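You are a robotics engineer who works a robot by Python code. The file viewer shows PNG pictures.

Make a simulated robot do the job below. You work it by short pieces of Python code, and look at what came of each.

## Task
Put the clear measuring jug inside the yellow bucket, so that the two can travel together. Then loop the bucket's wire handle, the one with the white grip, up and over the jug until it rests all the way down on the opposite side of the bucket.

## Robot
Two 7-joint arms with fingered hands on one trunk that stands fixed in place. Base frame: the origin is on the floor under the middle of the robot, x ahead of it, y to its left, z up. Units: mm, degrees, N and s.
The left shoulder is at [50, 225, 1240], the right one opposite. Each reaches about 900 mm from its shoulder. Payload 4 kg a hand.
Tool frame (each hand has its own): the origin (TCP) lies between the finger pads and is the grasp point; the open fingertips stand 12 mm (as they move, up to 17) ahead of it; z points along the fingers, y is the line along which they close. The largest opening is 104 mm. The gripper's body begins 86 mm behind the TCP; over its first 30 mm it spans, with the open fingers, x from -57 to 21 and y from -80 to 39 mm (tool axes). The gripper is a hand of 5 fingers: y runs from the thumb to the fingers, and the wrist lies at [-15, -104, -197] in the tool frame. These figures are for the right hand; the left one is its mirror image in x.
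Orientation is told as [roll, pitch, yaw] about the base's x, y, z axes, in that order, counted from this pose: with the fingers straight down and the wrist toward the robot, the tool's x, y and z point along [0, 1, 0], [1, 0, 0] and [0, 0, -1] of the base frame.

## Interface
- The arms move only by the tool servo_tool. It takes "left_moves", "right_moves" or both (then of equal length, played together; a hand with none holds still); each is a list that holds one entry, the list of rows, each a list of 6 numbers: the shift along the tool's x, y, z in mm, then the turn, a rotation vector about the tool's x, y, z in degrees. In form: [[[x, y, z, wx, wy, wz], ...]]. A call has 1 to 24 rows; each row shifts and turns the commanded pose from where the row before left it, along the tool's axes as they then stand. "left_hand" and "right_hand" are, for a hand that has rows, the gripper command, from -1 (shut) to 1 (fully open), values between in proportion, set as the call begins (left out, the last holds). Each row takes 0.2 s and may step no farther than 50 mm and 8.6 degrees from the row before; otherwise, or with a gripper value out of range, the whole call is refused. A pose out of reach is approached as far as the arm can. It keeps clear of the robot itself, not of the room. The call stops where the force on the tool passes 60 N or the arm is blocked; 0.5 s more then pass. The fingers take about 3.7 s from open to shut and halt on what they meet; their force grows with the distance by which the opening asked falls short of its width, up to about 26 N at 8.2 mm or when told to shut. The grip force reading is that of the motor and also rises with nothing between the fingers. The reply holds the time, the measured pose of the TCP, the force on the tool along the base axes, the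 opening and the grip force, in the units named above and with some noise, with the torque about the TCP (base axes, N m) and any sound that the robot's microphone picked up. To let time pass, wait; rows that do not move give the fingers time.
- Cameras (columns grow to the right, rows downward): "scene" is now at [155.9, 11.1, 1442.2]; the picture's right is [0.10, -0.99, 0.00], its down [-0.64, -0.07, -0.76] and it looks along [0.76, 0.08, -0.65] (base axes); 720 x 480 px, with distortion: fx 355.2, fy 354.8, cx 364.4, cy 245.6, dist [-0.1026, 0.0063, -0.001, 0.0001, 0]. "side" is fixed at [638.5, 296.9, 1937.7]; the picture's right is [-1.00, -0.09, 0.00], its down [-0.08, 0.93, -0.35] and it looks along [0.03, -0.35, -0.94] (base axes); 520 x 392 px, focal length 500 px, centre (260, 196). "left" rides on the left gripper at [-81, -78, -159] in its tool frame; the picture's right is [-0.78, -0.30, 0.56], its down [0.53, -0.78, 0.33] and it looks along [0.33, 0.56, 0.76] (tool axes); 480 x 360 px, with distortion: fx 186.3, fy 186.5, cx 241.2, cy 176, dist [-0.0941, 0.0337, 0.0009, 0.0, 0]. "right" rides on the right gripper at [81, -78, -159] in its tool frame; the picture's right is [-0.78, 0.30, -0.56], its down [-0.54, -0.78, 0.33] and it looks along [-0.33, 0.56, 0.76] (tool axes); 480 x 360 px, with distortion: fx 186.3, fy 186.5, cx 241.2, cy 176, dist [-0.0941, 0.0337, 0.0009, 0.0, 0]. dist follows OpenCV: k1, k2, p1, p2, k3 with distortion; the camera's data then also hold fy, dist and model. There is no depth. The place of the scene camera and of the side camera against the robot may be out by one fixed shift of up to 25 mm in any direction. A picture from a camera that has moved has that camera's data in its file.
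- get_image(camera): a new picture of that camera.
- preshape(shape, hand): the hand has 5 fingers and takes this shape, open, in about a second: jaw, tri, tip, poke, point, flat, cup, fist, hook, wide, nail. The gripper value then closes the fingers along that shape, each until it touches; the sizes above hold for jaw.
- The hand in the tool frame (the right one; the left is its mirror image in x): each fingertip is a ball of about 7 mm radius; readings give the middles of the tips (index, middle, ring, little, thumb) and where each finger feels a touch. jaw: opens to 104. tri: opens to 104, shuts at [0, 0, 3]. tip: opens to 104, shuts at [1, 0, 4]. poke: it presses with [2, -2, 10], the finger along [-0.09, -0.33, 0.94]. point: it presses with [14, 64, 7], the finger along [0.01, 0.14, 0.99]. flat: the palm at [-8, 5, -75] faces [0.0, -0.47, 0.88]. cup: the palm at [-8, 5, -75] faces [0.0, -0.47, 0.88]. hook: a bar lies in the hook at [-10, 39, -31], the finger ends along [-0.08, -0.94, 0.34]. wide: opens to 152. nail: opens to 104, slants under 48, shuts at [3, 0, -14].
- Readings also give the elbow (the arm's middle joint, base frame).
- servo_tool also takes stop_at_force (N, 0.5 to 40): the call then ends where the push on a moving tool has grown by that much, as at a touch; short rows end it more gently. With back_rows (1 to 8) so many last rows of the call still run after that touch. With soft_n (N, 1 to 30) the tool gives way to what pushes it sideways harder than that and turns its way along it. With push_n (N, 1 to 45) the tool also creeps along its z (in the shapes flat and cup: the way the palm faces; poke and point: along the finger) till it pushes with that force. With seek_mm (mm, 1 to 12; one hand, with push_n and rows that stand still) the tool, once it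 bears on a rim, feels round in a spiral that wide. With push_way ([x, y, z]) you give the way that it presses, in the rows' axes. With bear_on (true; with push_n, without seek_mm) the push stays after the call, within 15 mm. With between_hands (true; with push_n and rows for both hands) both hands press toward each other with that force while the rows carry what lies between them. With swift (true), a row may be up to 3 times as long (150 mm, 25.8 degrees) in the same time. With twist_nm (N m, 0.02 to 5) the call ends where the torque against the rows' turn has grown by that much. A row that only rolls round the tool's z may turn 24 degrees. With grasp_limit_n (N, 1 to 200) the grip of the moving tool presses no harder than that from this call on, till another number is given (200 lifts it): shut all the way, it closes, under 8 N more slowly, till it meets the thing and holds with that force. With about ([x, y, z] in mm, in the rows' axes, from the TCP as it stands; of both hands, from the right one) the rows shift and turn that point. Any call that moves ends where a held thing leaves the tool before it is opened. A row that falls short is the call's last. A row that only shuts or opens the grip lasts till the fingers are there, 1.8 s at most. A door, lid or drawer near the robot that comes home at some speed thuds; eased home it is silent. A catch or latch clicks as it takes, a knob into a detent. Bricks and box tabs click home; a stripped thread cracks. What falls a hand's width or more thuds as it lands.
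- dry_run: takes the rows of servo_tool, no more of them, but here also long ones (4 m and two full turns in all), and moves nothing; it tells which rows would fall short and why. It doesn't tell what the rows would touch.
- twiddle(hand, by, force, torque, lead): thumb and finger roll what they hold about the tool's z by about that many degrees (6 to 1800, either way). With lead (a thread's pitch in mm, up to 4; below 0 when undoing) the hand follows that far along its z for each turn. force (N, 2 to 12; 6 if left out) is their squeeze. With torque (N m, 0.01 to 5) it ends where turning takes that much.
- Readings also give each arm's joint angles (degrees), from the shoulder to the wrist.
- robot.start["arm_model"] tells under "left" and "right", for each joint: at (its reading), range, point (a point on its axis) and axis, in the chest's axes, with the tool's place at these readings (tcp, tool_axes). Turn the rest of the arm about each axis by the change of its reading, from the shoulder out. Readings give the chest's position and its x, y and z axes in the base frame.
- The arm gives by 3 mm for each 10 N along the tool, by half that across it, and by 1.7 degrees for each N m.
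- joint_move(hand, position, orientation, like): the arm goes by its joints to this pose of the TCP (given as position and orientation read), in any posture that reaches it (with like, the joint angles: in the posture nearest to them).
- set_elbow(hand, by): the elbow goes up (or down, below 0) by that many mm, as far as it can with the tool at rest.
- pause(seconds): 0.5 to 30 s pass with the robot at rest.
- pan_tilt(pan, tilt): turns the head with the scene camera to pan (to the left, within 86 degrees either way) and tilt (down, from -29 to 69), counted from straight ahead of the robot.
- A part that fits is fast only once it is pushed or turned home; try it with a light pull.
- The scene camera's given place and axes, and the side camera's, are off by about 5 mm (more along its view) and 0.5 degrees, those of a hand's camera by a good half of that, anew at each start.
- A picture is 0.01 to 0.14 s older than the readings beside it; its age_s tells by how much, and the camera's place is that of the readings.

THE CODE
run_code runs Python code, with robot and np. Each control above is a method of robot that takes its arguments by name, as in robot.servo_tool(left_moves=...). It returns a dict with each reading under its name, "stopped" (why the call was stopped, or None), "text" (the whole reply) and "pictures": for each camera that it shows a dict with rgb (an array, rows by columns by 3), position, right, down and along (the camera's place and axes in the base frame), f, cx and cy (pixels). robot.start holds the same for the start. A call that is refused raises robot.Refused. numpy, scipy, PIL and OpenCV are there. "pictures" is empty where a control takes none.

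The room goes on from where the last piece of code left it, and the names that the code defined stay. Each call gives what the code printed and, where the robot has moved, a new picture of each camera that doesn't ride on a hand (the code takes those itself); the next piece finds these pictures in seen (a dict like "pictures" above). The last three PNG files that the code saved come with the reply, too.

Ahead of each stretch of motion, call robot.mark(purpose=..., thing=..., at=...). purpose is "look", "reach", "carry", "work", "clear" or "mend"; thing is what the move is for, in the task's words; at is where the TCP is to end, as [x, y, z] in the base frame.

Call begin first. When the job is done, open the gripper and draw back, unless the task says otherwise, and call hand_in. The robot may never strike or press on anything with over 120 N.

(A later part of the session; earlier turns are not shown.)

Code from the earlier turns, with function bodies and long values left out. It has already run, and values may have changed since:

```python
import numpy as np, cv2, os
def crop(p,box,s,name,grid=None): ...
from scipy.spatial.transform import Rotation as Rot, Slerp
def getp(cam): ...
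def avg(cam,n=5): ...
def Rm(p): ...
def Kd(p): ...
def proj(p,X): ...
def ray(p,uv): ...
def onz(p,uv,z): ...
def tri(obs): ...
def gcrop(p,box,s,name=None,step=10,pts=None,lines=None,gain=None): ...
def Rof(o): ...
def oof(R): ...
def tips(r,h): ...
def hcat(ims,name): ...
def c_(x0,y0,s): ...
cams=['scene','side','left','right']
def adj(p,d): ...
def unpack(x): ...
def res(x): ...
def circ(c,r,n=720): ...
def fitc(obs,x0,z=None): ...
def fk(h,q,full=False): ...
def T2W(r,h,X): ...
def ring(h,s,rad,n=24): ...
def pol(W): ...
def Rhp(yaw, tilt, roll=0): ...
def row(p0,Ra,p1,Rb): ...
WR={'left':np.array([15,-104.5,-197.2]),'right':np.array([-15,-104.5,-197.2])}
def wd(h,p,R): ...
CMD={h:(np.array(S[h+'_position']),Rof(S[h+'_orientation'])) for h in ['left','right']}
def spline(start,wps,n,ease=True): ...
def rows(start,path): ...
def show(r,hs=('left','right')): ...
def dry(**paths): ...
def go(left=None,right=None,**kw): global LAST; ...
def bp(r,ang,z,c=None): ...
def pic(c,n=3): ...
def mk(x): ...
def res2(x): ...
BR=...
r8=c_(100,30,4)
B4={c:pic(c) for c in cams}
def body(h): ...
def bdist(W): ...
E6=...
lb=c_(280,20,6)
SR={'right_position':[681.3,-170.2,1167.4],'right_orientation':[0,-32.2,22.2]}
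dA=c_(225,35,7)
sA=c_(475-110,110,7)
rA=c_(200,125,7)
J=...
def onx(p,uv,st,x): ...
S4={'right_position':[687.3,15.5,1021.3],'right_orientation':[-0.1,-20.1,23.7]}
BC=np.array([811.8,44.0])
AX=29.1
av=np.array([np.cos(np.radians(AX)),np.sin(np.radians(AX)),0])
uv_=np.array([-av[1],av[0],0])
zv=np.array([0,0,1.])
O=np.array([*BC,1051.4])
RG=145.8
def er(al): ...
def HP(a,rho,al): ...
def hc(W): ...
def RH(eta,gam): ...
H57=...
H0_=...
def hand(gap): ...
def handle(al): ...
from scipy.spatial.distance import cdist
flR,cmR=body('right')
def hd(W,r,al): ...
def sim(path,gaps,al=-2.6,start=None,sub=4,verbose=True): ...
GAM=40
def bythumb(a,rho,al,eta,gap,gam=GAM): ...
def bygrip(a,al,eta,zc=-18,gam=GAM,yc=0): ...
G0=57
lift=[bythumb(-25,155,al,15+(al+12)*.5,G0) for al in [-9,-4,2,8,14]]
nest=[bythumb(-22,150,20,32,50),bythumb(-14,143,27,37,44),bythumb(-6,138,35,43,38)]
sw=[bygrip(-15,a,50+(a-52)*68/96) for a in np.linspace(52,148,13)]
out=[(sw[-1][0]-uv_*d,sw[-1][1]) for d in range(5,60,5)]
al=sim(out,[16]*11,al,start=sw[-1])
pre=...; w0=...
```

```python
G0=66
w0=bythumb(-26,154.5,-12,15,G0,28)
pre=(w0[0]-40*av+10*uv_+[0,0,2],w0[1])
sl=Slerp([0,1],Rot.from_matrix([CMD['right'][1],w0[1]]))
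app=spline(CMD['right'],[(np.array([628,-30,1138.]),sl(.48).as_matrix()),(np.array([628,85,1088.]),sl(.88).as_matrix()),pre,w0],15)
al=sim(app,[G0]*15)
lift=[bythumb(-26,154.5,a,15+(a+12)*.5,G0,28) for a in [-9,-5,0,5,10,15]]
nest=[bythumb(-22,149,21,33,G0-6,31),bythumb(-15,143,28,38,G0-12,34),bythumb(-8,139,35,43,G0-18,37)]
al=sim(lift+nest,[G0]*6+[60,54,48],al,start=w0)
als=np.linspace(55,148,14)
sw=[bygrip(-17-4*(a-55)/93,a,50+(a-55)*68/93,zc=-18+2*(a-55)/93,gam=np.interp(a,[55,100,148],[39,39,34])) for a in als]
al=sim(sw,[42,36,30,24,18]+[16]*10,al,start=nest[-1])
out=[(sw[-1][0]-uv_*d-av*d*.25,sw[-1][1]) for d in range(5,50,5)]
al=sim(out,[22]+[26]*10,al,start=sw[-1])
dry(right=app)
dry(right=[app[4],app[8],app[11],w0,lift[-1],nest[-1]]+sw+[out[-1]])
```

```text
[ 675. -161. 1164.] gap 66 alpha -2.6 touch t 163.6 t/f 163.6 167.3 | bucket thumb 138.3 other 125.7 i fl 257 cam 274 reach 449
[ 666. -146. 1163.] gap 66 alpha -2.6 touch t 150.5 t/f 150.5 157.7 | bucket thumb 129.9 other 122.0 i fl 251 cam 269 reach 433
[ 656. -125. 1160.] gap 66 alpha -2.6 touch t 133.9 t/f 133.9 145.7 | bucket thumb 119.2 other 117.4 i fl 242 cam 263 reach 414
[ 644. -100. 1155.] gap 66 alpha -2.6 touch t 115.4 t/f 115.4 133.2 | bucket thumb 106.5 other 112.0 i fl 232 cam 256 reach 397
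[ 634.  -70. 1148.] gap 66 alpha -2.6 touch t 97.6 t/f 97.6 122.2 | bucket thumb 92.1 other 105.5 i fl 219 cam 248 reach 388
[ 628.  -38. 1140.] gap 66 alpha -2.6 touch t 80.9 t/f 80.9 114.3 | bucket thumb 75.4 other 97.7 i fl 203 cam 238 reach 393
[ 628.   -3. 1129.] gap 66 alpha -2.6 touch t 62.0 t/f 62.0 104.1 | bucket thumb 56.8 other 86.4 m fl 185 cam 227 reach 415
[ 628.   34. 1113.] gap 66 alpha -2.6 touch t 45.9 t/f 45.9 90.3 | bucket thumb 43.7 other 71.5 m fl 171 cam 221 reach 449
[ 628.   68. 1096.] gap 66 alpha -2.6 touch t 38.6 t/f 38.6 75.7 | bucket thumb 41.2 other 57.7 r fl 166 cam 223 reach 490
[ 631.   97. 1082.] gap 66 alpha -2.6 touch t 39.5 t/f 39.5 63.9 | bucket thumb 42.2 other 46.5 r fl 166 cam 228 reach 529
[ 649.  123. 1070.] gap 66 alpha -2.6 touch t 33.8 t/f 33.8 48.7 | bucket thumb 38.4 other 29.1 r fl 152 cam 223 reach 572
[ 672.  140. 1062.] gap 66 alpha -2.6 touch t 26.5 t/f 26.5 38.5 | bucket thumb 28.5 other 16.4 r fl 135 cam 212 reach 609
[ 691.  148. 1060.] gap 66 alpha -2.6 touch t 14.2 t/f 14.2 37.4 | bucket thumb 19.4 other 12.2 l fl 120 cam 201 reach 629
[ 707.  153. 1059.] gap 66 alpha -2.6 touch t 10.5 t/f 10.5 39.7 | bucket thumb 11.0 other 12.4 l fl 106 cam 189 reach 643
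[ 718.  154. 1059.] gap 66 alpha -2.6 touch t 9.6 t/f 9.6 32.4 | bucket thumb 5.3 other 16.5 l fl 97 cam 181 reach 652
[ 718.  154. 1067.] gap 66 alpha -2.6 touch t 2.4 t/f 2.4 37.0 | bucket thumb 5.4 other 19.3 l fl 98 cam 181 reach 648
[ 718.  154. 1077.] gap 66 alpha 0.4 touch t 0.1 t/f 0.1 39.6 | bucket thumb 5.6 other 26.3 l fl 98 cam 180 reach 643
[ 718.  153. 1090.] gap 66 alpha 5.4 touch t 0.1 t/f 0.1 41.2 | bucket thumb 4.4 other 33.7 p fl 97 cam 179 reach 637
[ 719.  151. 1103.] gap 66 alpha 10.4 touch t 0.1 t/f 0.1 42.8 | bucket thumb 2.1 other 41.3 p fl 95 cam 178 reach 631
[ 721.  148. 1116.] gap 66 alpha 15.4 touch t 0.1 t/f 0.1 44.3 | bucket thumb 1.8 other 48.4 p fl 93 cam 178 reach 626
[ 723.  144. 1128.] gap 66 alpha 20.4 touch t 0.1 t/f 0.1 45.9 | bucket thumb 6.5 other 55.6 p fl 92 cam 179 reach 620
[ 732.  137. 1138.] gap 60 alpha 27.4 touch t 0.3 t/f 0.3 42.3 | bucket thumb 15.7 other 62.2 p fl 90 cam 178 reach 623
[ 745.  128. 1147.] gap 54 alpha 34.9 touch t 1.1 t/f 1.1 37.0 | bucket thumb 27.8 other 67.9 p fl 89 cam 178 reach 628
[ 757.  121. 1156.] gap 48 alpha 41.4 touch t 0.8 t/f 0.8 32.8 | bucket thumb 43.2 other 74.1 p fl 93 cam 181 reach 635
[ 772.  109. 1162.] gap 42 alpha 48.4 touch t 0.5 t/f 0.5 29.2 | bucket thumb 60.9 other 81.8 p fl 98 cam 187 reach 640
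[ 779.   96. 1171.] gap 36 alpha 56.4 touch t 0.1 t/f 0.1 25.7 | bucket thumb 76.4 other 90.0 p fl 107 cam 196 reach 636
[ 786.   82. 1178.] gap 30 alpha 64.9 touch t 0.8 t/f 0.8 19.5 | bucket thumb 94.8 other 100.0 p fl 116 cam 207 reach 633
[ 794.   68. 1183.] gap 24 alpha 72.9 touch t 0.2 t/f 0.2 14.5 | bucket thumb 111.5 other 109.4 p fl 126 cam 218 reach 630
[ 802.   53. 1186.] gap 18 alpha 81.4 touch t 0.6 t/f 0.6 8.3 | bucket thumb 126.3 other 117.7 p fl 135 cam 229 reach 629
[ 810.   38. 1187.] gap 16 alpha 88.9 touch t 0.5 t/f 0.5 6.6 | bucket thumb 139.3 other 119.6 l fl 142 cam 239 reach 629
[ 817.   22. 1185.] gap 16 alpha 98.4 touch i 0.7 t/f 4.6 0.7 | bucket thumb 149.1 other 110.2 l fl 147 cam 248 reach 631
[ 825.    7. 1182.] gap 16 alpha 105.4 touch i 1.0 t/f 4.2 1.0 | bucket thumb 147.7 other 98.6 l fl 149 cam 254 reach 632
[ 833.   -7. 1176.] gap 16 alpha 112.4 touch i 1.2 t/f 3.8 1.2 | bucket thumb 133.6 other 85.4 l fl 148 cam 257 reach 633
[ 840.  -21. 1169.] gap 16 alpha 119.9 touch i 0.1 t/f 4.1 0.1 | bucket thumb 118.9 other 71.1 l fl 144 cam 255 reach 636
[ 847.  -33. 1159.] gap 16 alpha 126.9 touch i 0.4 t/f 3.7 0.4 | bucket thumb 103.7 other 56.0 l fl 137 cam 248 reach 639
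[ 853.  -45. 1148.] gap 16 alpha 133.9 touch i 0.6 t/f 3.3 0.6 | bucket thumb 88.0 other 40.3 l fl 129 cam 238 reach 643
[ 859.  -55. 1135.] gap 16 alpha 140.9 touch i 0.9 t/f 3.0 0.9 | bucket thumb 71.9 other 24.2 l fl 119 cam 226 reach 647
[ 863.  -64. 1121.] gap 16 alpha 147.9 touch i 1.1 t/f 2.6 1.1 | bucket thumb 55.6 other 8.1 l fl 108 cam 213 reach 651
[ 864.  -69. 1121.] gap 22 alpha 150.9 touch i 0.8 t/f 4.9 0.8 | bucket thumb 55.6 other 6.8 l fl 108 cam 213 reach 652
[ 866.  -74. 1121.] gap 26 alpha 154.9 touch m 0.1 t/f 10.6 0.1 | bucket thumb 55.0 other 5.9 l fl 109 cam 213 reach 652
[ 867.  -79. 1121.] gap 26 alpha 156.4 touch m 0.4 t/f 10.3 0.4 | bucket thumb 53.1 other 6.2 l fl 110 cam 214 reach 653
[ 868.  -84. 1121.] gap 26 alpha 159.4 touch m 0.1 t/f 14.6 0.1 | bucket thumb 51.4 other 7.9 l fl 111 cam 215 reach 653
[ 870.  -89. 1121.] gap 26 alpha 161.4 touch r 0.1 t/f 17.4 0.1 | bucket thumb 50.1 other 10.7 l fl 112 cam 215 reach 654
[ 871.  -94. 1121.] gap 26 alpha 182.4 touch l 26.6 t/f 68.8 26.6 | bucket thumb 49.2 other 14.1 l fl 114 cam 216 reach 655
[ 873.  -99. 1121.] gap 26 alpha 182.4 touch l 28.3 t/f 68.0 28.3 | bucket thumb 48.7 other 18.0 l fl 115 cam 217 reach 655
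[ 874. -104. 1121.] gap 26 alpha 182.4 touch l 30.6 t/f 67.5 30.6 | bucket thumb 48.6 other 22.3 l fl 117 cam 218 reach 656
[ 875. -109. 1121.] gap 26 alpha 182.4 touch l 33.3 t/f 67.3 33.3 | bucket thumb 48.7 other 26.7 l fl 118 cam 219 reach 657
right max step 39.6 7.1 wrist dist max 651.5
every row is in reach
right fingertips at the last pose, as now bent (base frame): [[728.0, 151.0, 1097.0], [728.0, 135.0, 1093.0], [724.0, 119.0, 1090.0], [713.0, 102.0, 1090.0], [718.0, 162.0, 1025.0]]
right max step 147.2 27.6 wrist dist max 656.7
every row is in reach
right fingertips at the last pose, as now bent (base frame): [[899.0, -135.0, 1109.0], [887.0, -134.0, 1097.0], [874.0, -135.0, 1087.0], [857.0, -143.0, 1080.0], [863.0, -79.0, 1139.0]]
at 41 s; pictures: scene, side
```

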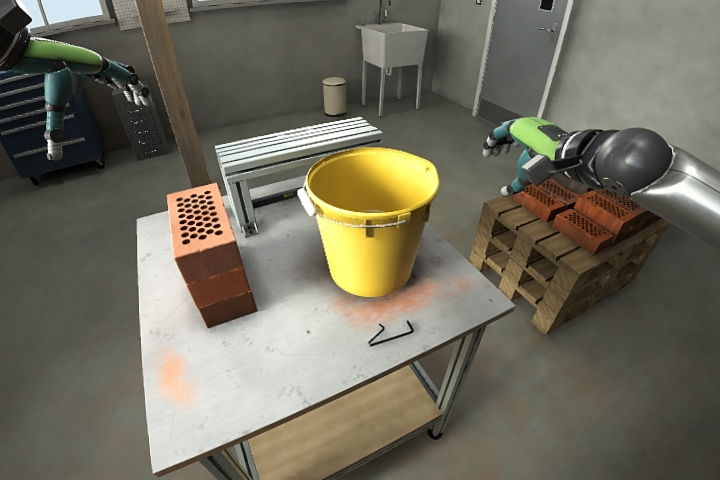

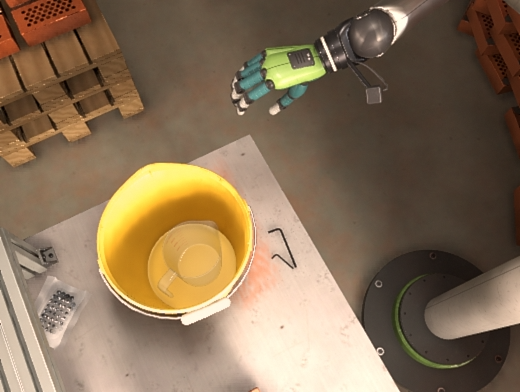

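```python
CMD['right']=(np.array(SR['right_position']),Rof(SR['right_orientation']))
app=spline(CMD['right'],[(np.array([628,-30,1138.]),sl(.48).as_matrix()),(np.array([628,85,1088.]),sl(.88).as_matrix()),pre,w0],17)
robot.mark(purpose="reach",thing="bucket's wire handle, the white grip",at=[round(float(v)) for v in w0[0]])
r=go(right=app,right_hand=G0/52-1,grasp_limit_n=4)
def look(al,n=3):
    global Q
    Q={c:pic(c,n) for c in cams}
    pts=np.r_[tips(LAST,'right'),handle(al)[0][::3],circ([*BC,BR[2]],BR[3],60)]
    gcrop(Q['right'],(110,90,400,340),4,'a.png',pts=pts,step=0)
    hcat([gcrop(Q['side'],(80,120,300,360),4,pts=pts,step=0),gcrop(Q['left'],(270,0,430,180),4,pts=pts,step=0)],'b.png')
    gcrop(Q['scene'],(260,70,480,260),5,'c.png',pts=pts,step=0)
    print(hc(tips(LAST,'right')))
look(-2.6)
```

```text
right err [ 0.93 -0.93  0.45] [-0.07 -0.07 -0.  ]
t 45.2 stopped None
   right_position: [718.7, 153.1, 1059.7]
   right_orientation: [62.1, -75.1, -61.0]
   right_ft_force: [-1.0, -0.6, 0.6]
   right_torque: [0.0, 0.01, 0.03]
   right_finger_gap: 65.4
   right_grip_force: 0.0
   right_shape: jaw
   right_fingertips: [[6.6, 40.6, 3.7], [-11.0, 39.8, 3.8], [-27.0, 40.4, -0.3], [-43.7, 42.4, -11.6], [-0.5, -41.6, 3.5]]
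   right_joint angles: [58.9, -16.1, -86.4, 40.7, -63.9, -77.7, 129.4]
   right_elbow: [331.0, -107.8, 1071.2]
   right joints allow a turn about the tool's z of: [0.0, -140.0]
[[ -21.94  142.65   19.91  134.12 1099.99]
 [ -30.12  127.05   20.17  119.26 1095.2 ]
 [ -41.25  114.97   21.02  107.32 1092.64]
 [ -59.06  105.84   22.64   97.68 1092.14]
 [ -25.41  152.77  -12.26  149.29 1018.96]]
at 45 s; pictures: scene, side, a.png, b.png, c.png
```

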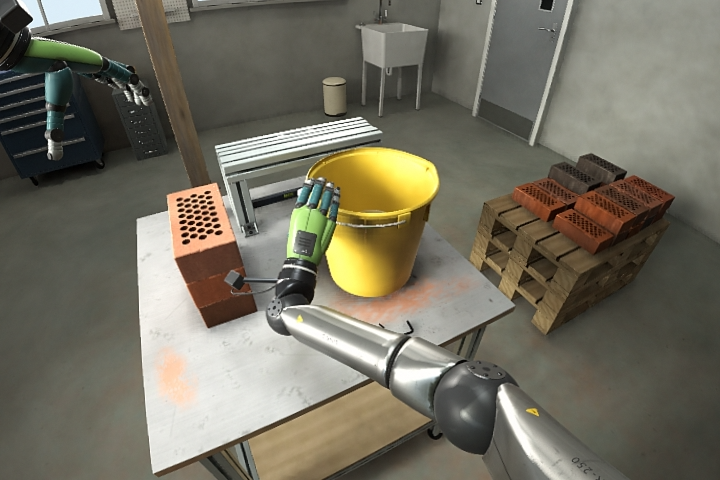

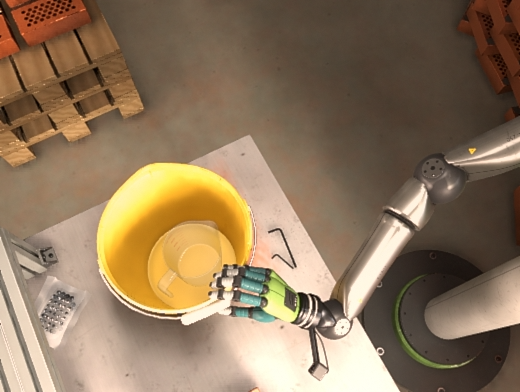

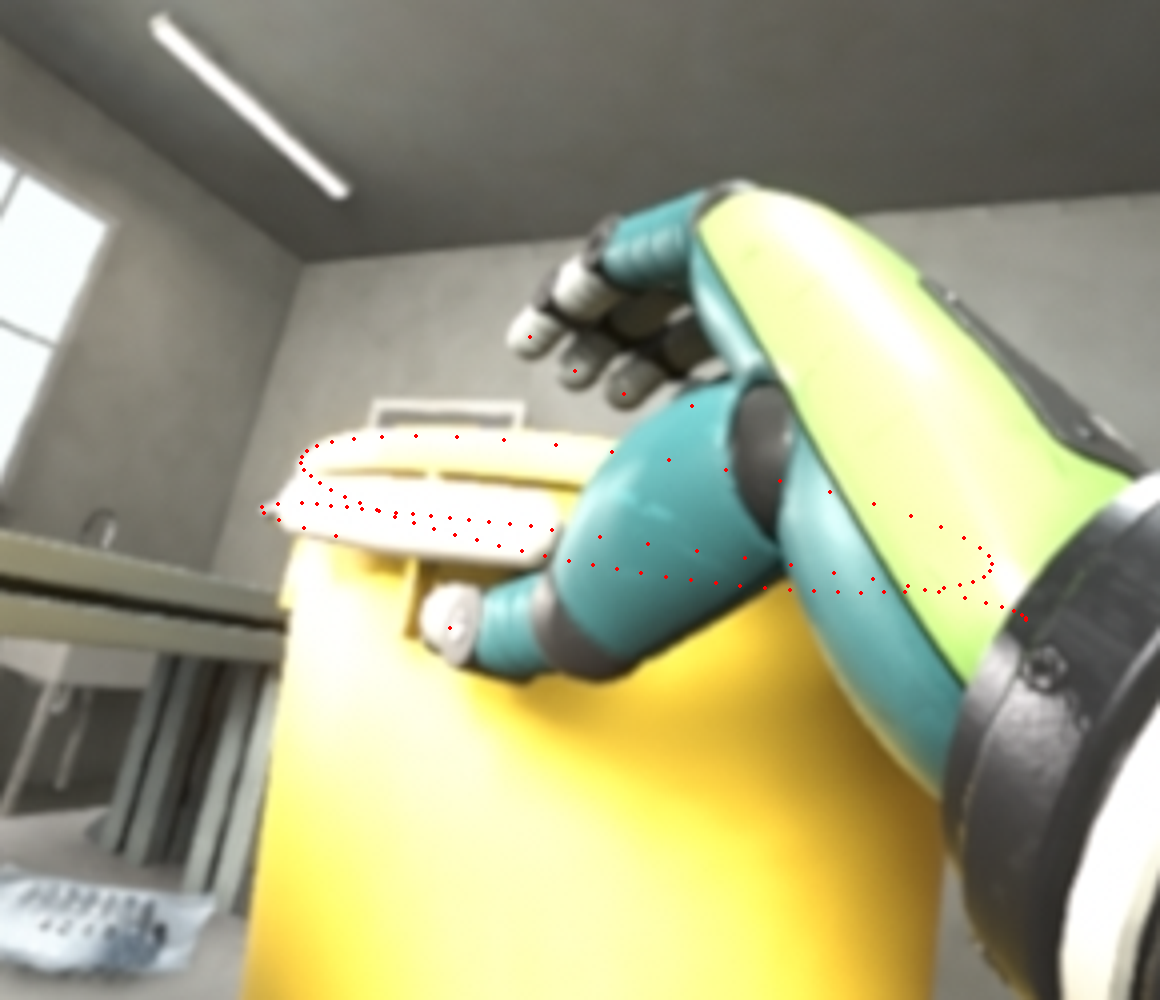

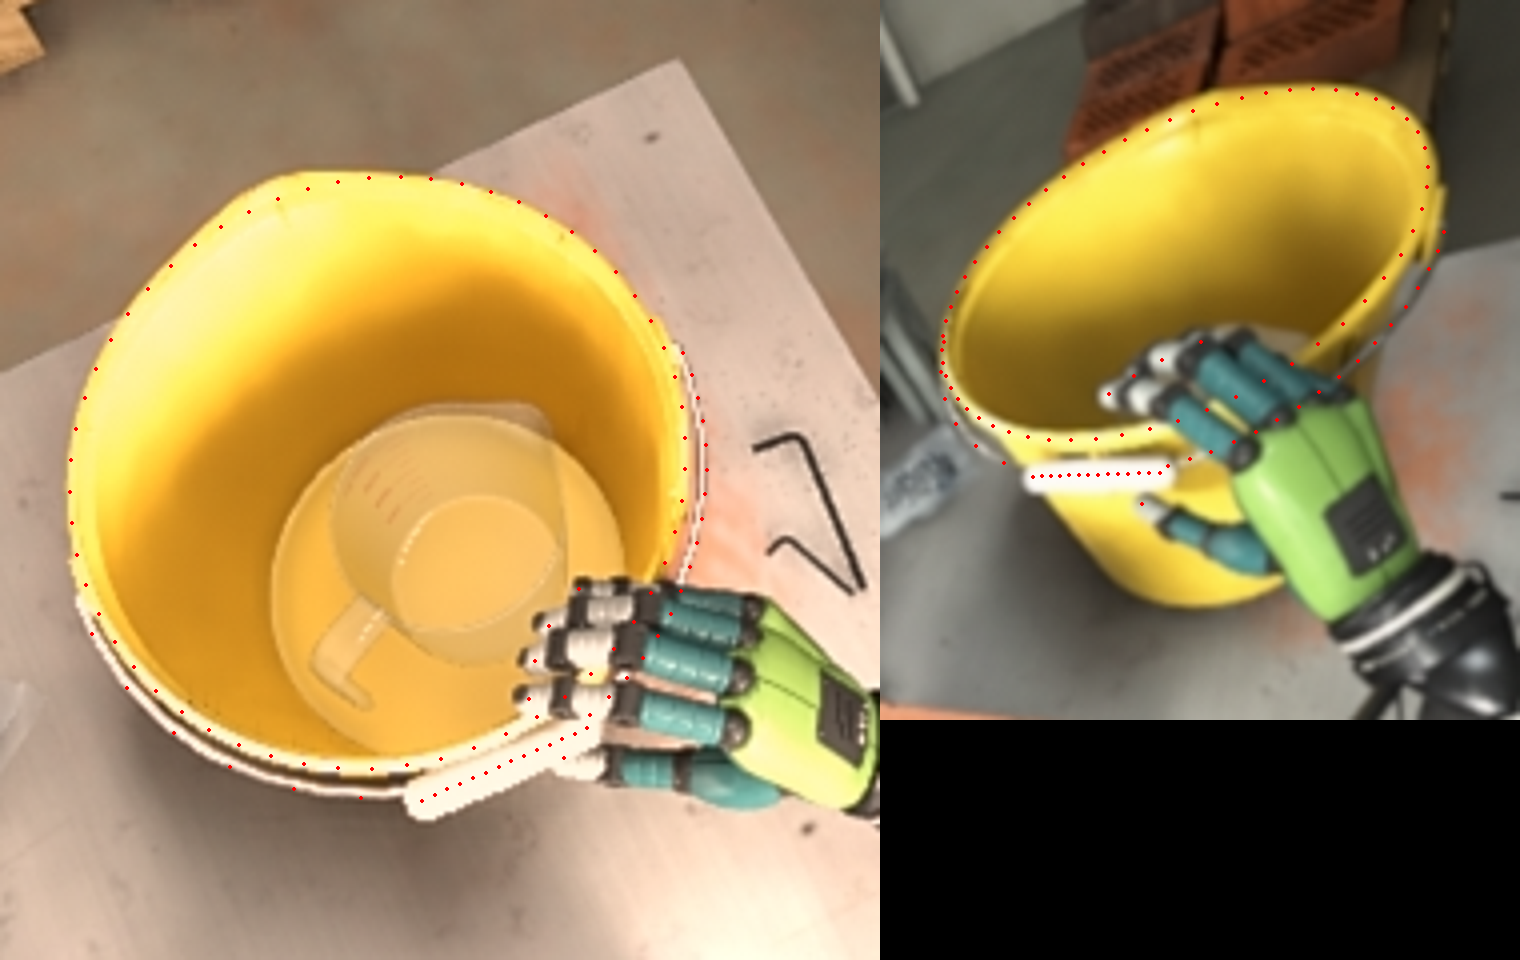

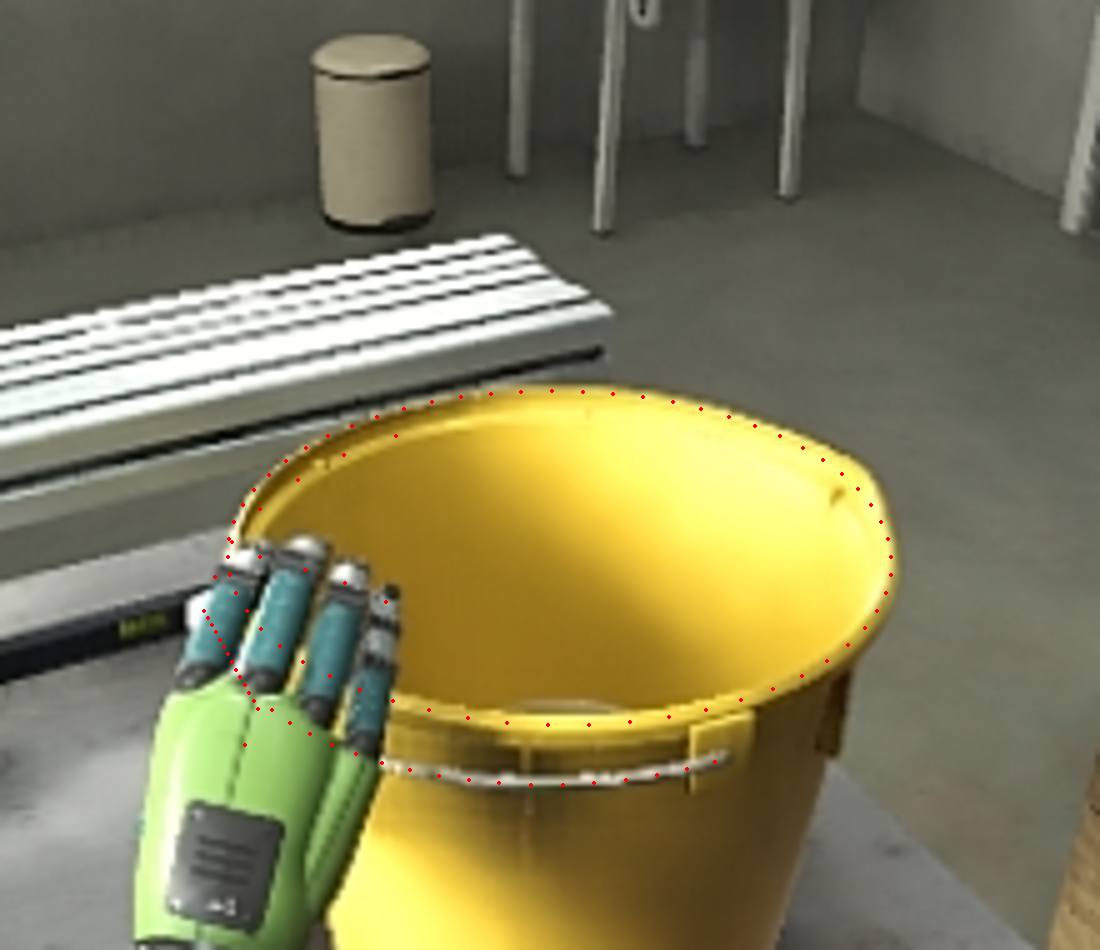

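```python
def sync(h='right'): CMD[h]=(np.array(LAST[h+'_position']),Rof(LAST[h+'_orientation']))
sync()
lift=[bythumb(-26,155,a,15+(a+12)*.5,G0,28) for a in [-10,-7,-3,2,7,12,16]]+[bythumb(-23,151,20,32,G0,30)]
robot.mark(purpose="work",thing="bucket's wire handle, the white grip",at=[round(float(v)) for v in sw[-1][0]])
r=go(right=lift)
look(26)
```

```text
right err [-0.37  1.94 -2.21] [ 0.03 -0.05 -0.12]
t 47.2 stopped None
   right_position: [730.0, 139.6, 1136.4]
   right_orientation: [60.1, -58.0, -61.1]
   right_ft_force: [-0.6, 1.2, -0.3]
   right_torque: [0.02, 0.01, 0.02]
   right_finger_gap: 64.9
   right_grip_force: 0.0
   right_shape: jaw
   right_fingertips: [[6.6, 40.6, 3.7], [-11.0, 39.8, 3.8], [-27.0, 40.4, -0.3], [-43.7, 42.4, -11.6], [-0.5, -41.6, 3.5]]
   right_touch: [-, -, -, -, [-1.6, -34.4, 3.6]]
   right_joint angles: [69.2, -12.4, -84.1, 55.1, -40.6, -83.1, 124.6]
   right_elbow: [366.5, -128.4, 1123.6]
   right joints allow a turn about the tool's z of: [20.0, -140.0]
[[ -18.55  160.62   49.15  105.07 1172.89]
 [ -27.28  145.82   50.61   92.54 1164.1 ]
 [ -38.84  134.9    52.44   82.23 1158.34]
 [ -56.99  127.44   54.65   73.73 1155.35]
 [ -22.13  151.5    18.7   143.5  1099.97]]
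at 47 s; pictures: scene, side, a.png, b.png, c.png
```

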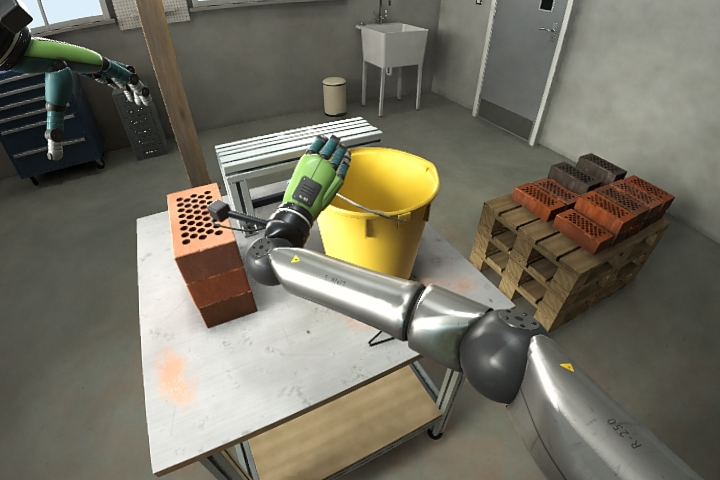

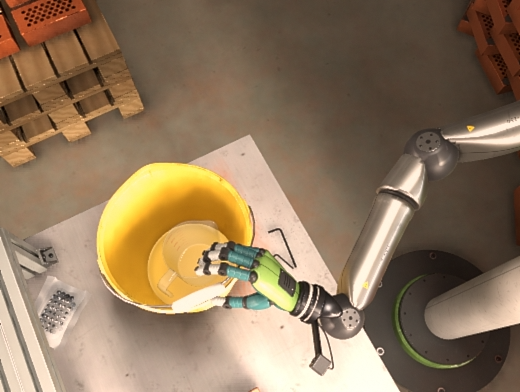

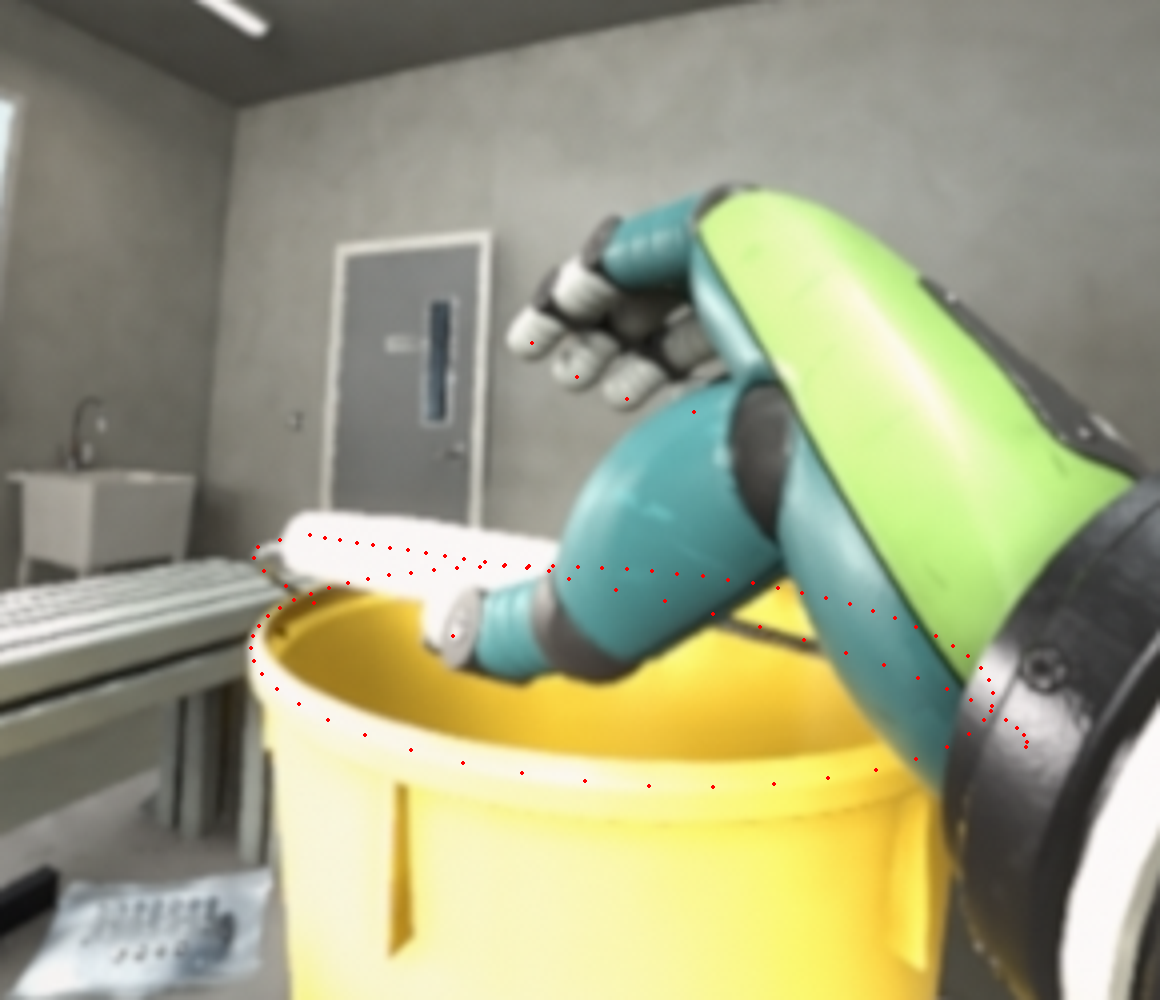

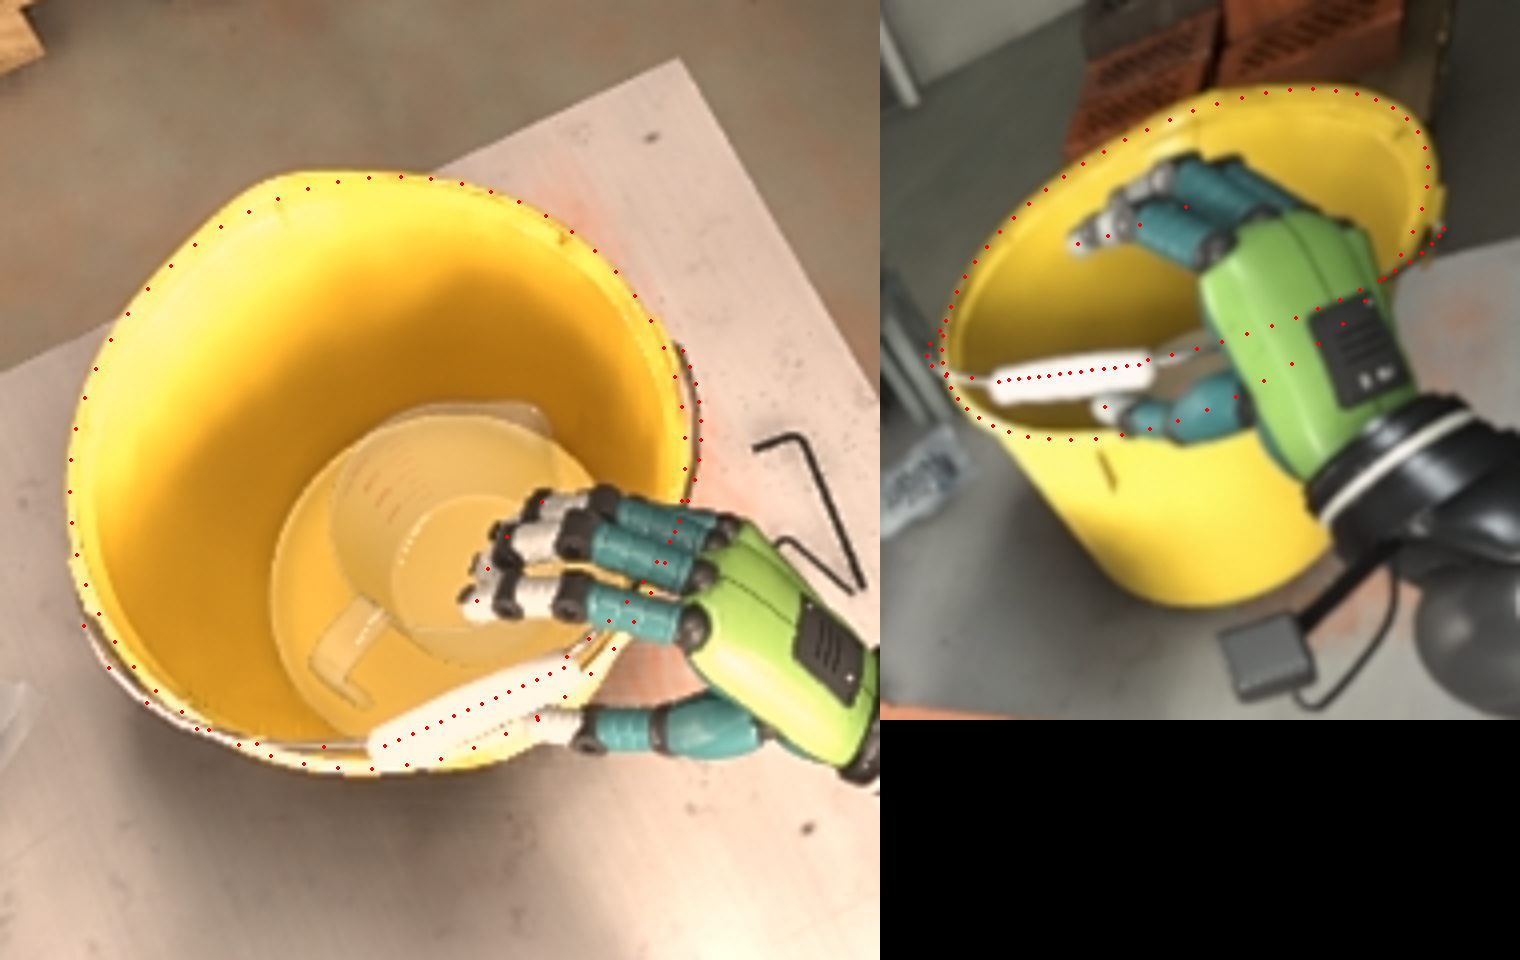

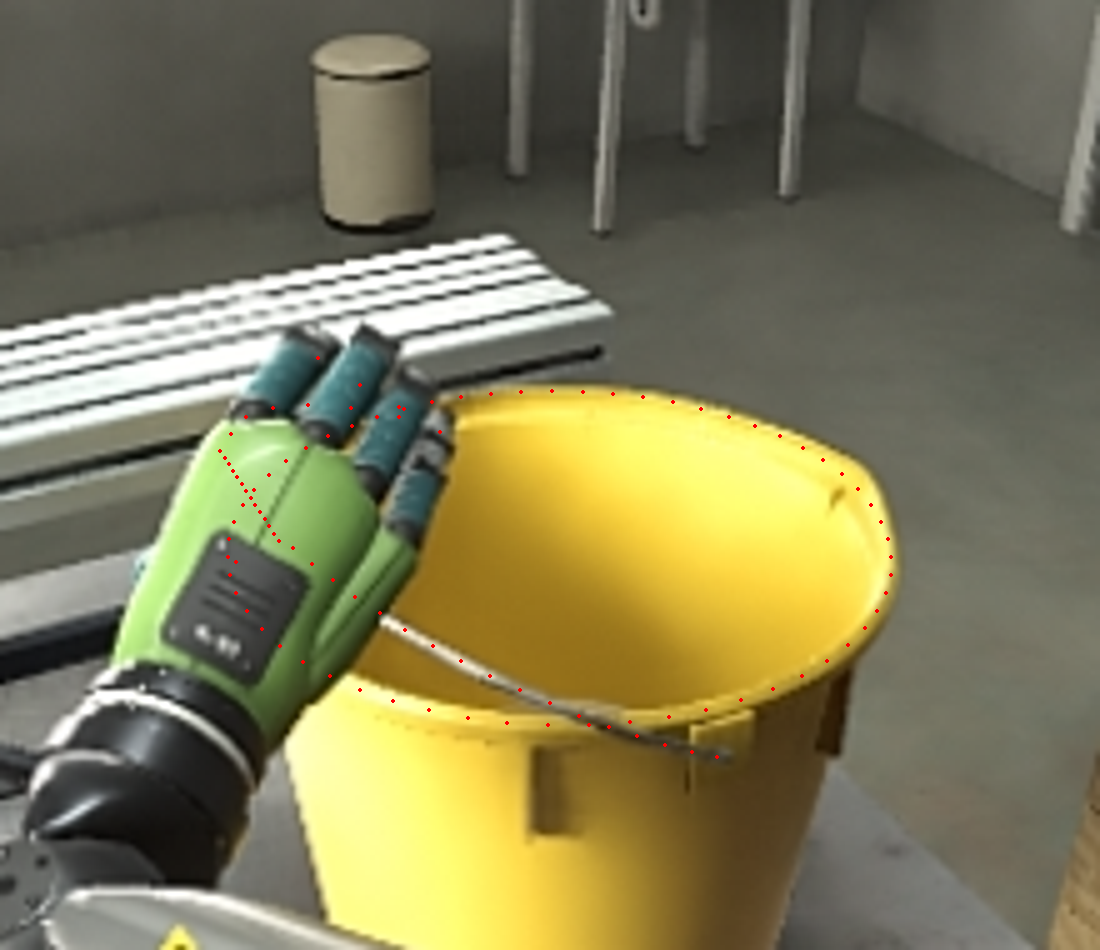

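```python
sync()
def swp(a): return bygrip(-17-4*(a-55)/93,a,50+(a-55)*68/93,zc=-18+2*(a-55)/93,gam=np.interp(a,[55,100,148],[39,39,34]))
p1=[bythumb(-20,148,22.5,34,63,31.5),bythumb(-15,143,28,38,58,34),bythumb(-9,139,35,43,53,37)]+[swp(a) for a in [56,62,68,74,79,83,85]]
al=sim(p1,[63,58,53,47,42,36,31,25,20,16],25,start=CMD['right'])
al=sim(p1,[65]*10,25,start=CMD['right'])
a=robot.dry_run(right_moves=[rows(CMD['right'],p1)]); print(a['text'])
if 'every row is in reach' in a['text'] and al>60:
    r=go(right=p1,right_hand=16/52-1)
    look(85)
```

```text
[ 736.  134. 1142.] gap 63 alpha 29.0 touch t 0.3 t/f 0.3 42.3 | bucket thumb 23.3 other 66.4 p fl 89 cam 178 reach 623
[ 746.  127. 1149.] gap 58 alpha 34.5 touch t 0.1 t/f 0.1 39.0 | bucket thumb 30.3 other 69.5 p fl 89 cam 178 reach 627
[ 757.  119. 1158.] gap 53 alpha 41.5 touch t 1.0 t/f 1.0 36.4 | bucket thumb 43.2 other 75.2 p fl 93 cam 182 reach 633
[ 773.  107. 1164.] gap 47 alpha 48.5 touch t 0.6 t/f 0.6 30.1 | bucket thumb 59.2 other 83.2 p fl 99 cam 188 reach 640
[ 779.   97. 1171.] gap 42 alpha 55.5 touch t 1.0 t/f 1.0 29.3 | bucket thumb 76.0 other 91.0 p fl 107 cam 196 reach 636
[ 785.   85. 1177.] gap 36 alpha 62.5 touch t 0.9 t/f 0.9 25.1 | bucket thumb 91.5 other 99.4 p fl 115 cam 205 reach 633
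[ 791.   73. 1182.] gap 31 alpha 69.0 touch t 0.1 t/f 0.1 21.4 | bucket thumb 106.7 other 107.4 p fl 123 cam 214 reach 631
[ 796.   62. 1184.] gap 25 alpha 75.5 touch t 0.8 t/f 0.8 14.8 | bucket thumb 119.6 other 114.5 p fl 129 cam 222 reach 630
[ 801.   54. 1186.] gap 20 alpha 80.5 touch t 0.8 t/f 0.8 10.0 | bucket thumb 129.3 other 119.7 p fl 134 cam 228 reach 629
[ 803.   50. 1186.] gap 16 alpha 83.0 touch t 0.2 t/f 0.2 6.9 | bucket thumb 136.1 other 123.0 p fl 136 cam 231 reach 629
[ 736.  134. 1142.] gap 65 alpha 28.5 touch t 0.0 t/f 0.0 42.8 | bucket thumb 22.5 other 66.4 p fl 89 cam 178 reach 623
[ 746.  127. 1149.] gap 65 alpha 33.5 touch t 1.0 t/f 1.0 39.9 | bucket thumb 28.9 other 69.5 p fl 89 cam 178 reach 627
[ 757.  119. 1158.] gap 65 alpha 39.0 touch t 0.5 t/f 0.5 38.8 | bucket thumb 39.6 other 75.2 p fl 93 cam 182 reach 633
[ 773.  107. 1164.] gap 65 alpha 45.5 touch t 1.2 t/f 1.2 33.6 | bucket thumb 53.3 other 83.2 p fl 99 cam 188 reach 640
[ 779.   97. 1171.] gap 65 alpha 51.5 touch t 1.2 t/f 1.2 33.7 | bucket thumb 67.5 other 91.0 p fl 107 cam 196 reach 636
[ 785.   85. 1177.] gap 65 alpha 57.5 touch t 1.1 t/f 1.1 33.7 | bucket thumb 80.9 other 99.4 p fl 115 cam 205 reach 633
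[ 791.   73. 1182.] gap 65 alpha 63.5 touch t 1.1 t/f 1.1 33.8 | bucket thumb 93.9 other 107.4 p fl 123 cam 214 reach 631
[ 796.   62. 1184.] gap 65 alpha 68.5 touch t 1.2 t/f 1.2 33.8 | bucket thumb 106.1 other 114.5 p fl 129 cam 222 reach 630
[ 801.   54. 1186.] gap 65 alpha 72.5 touch t 1.2 t/f 1.2 33.7 | bucket thumb 115.9 other 119.7 p fl 134 cam 228 reach 629
[ 803.   50. 1186.] gap 65 alpha 74.5 touch t 1.2 t/f 1.2 33.7 | bucket thumb 123.0 other 123.0 p fl 136 cam 231 reach 629
every row is in reach
right fingertips at the last pose, as now bent (base frame): [[828.0, 19.0, 1202.0], [821.0, 10.0, 1189.0], [811.0, 0.0, 1180.0], [795.0, -12.0, 1176.0], [787.0, 83.0, 1173.0]]
right err [ 1.43 -1.31  0.94] [-0.12 -0.07 -0.2 ]
t 49.7 stopped None
   right_position: [804.5, 48.5, 1187.2]
   right_orientation: [51.0, -18.2, -61.1]
   right_ft_force: [0.9, 0.2, -0.5]
   right_torque: [0.0, 0.0, 0.03]
   right_finger_gap: 13.7
   right_grip_force: 2.3
   right_shape: jaw
   right_fingertips: [[5.8, 9.3, 4.1], [-10.6, 10.1, 3.1], [-26.8, 5.0, 0.4], [-42.9, 8.5, -11.7], [-0.5, -19.9, 2.2]]
   right_touch: [[7.9, 3.1, 3.4], -, -, -, [3.2, -15.3, -2.1]]
   right_joint angles: [90.0, -4.8, -85.1, 51.6, 15.0, -78.6, 133.0]
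   right_elbow: [395.2, -177.7, 1242.1]
   right joints allow a turn about the tool's z of: [40.0, -180.0]
[[   2.62  140.54   90.32   -0.77 1191.94]
 [  -8.5   129.38   92.34   -5.28 1180.68]
 [ -20.78  117.4    91.85   -3.79 1168.74]
 [ -40.34  114.1    94.31   -8.58 1165.18]
 [  -2.73  130.48   78.58   25.83 1179.3 ]]
at 50 s; pictures: scene, side, a.png, b.png, c.png
```

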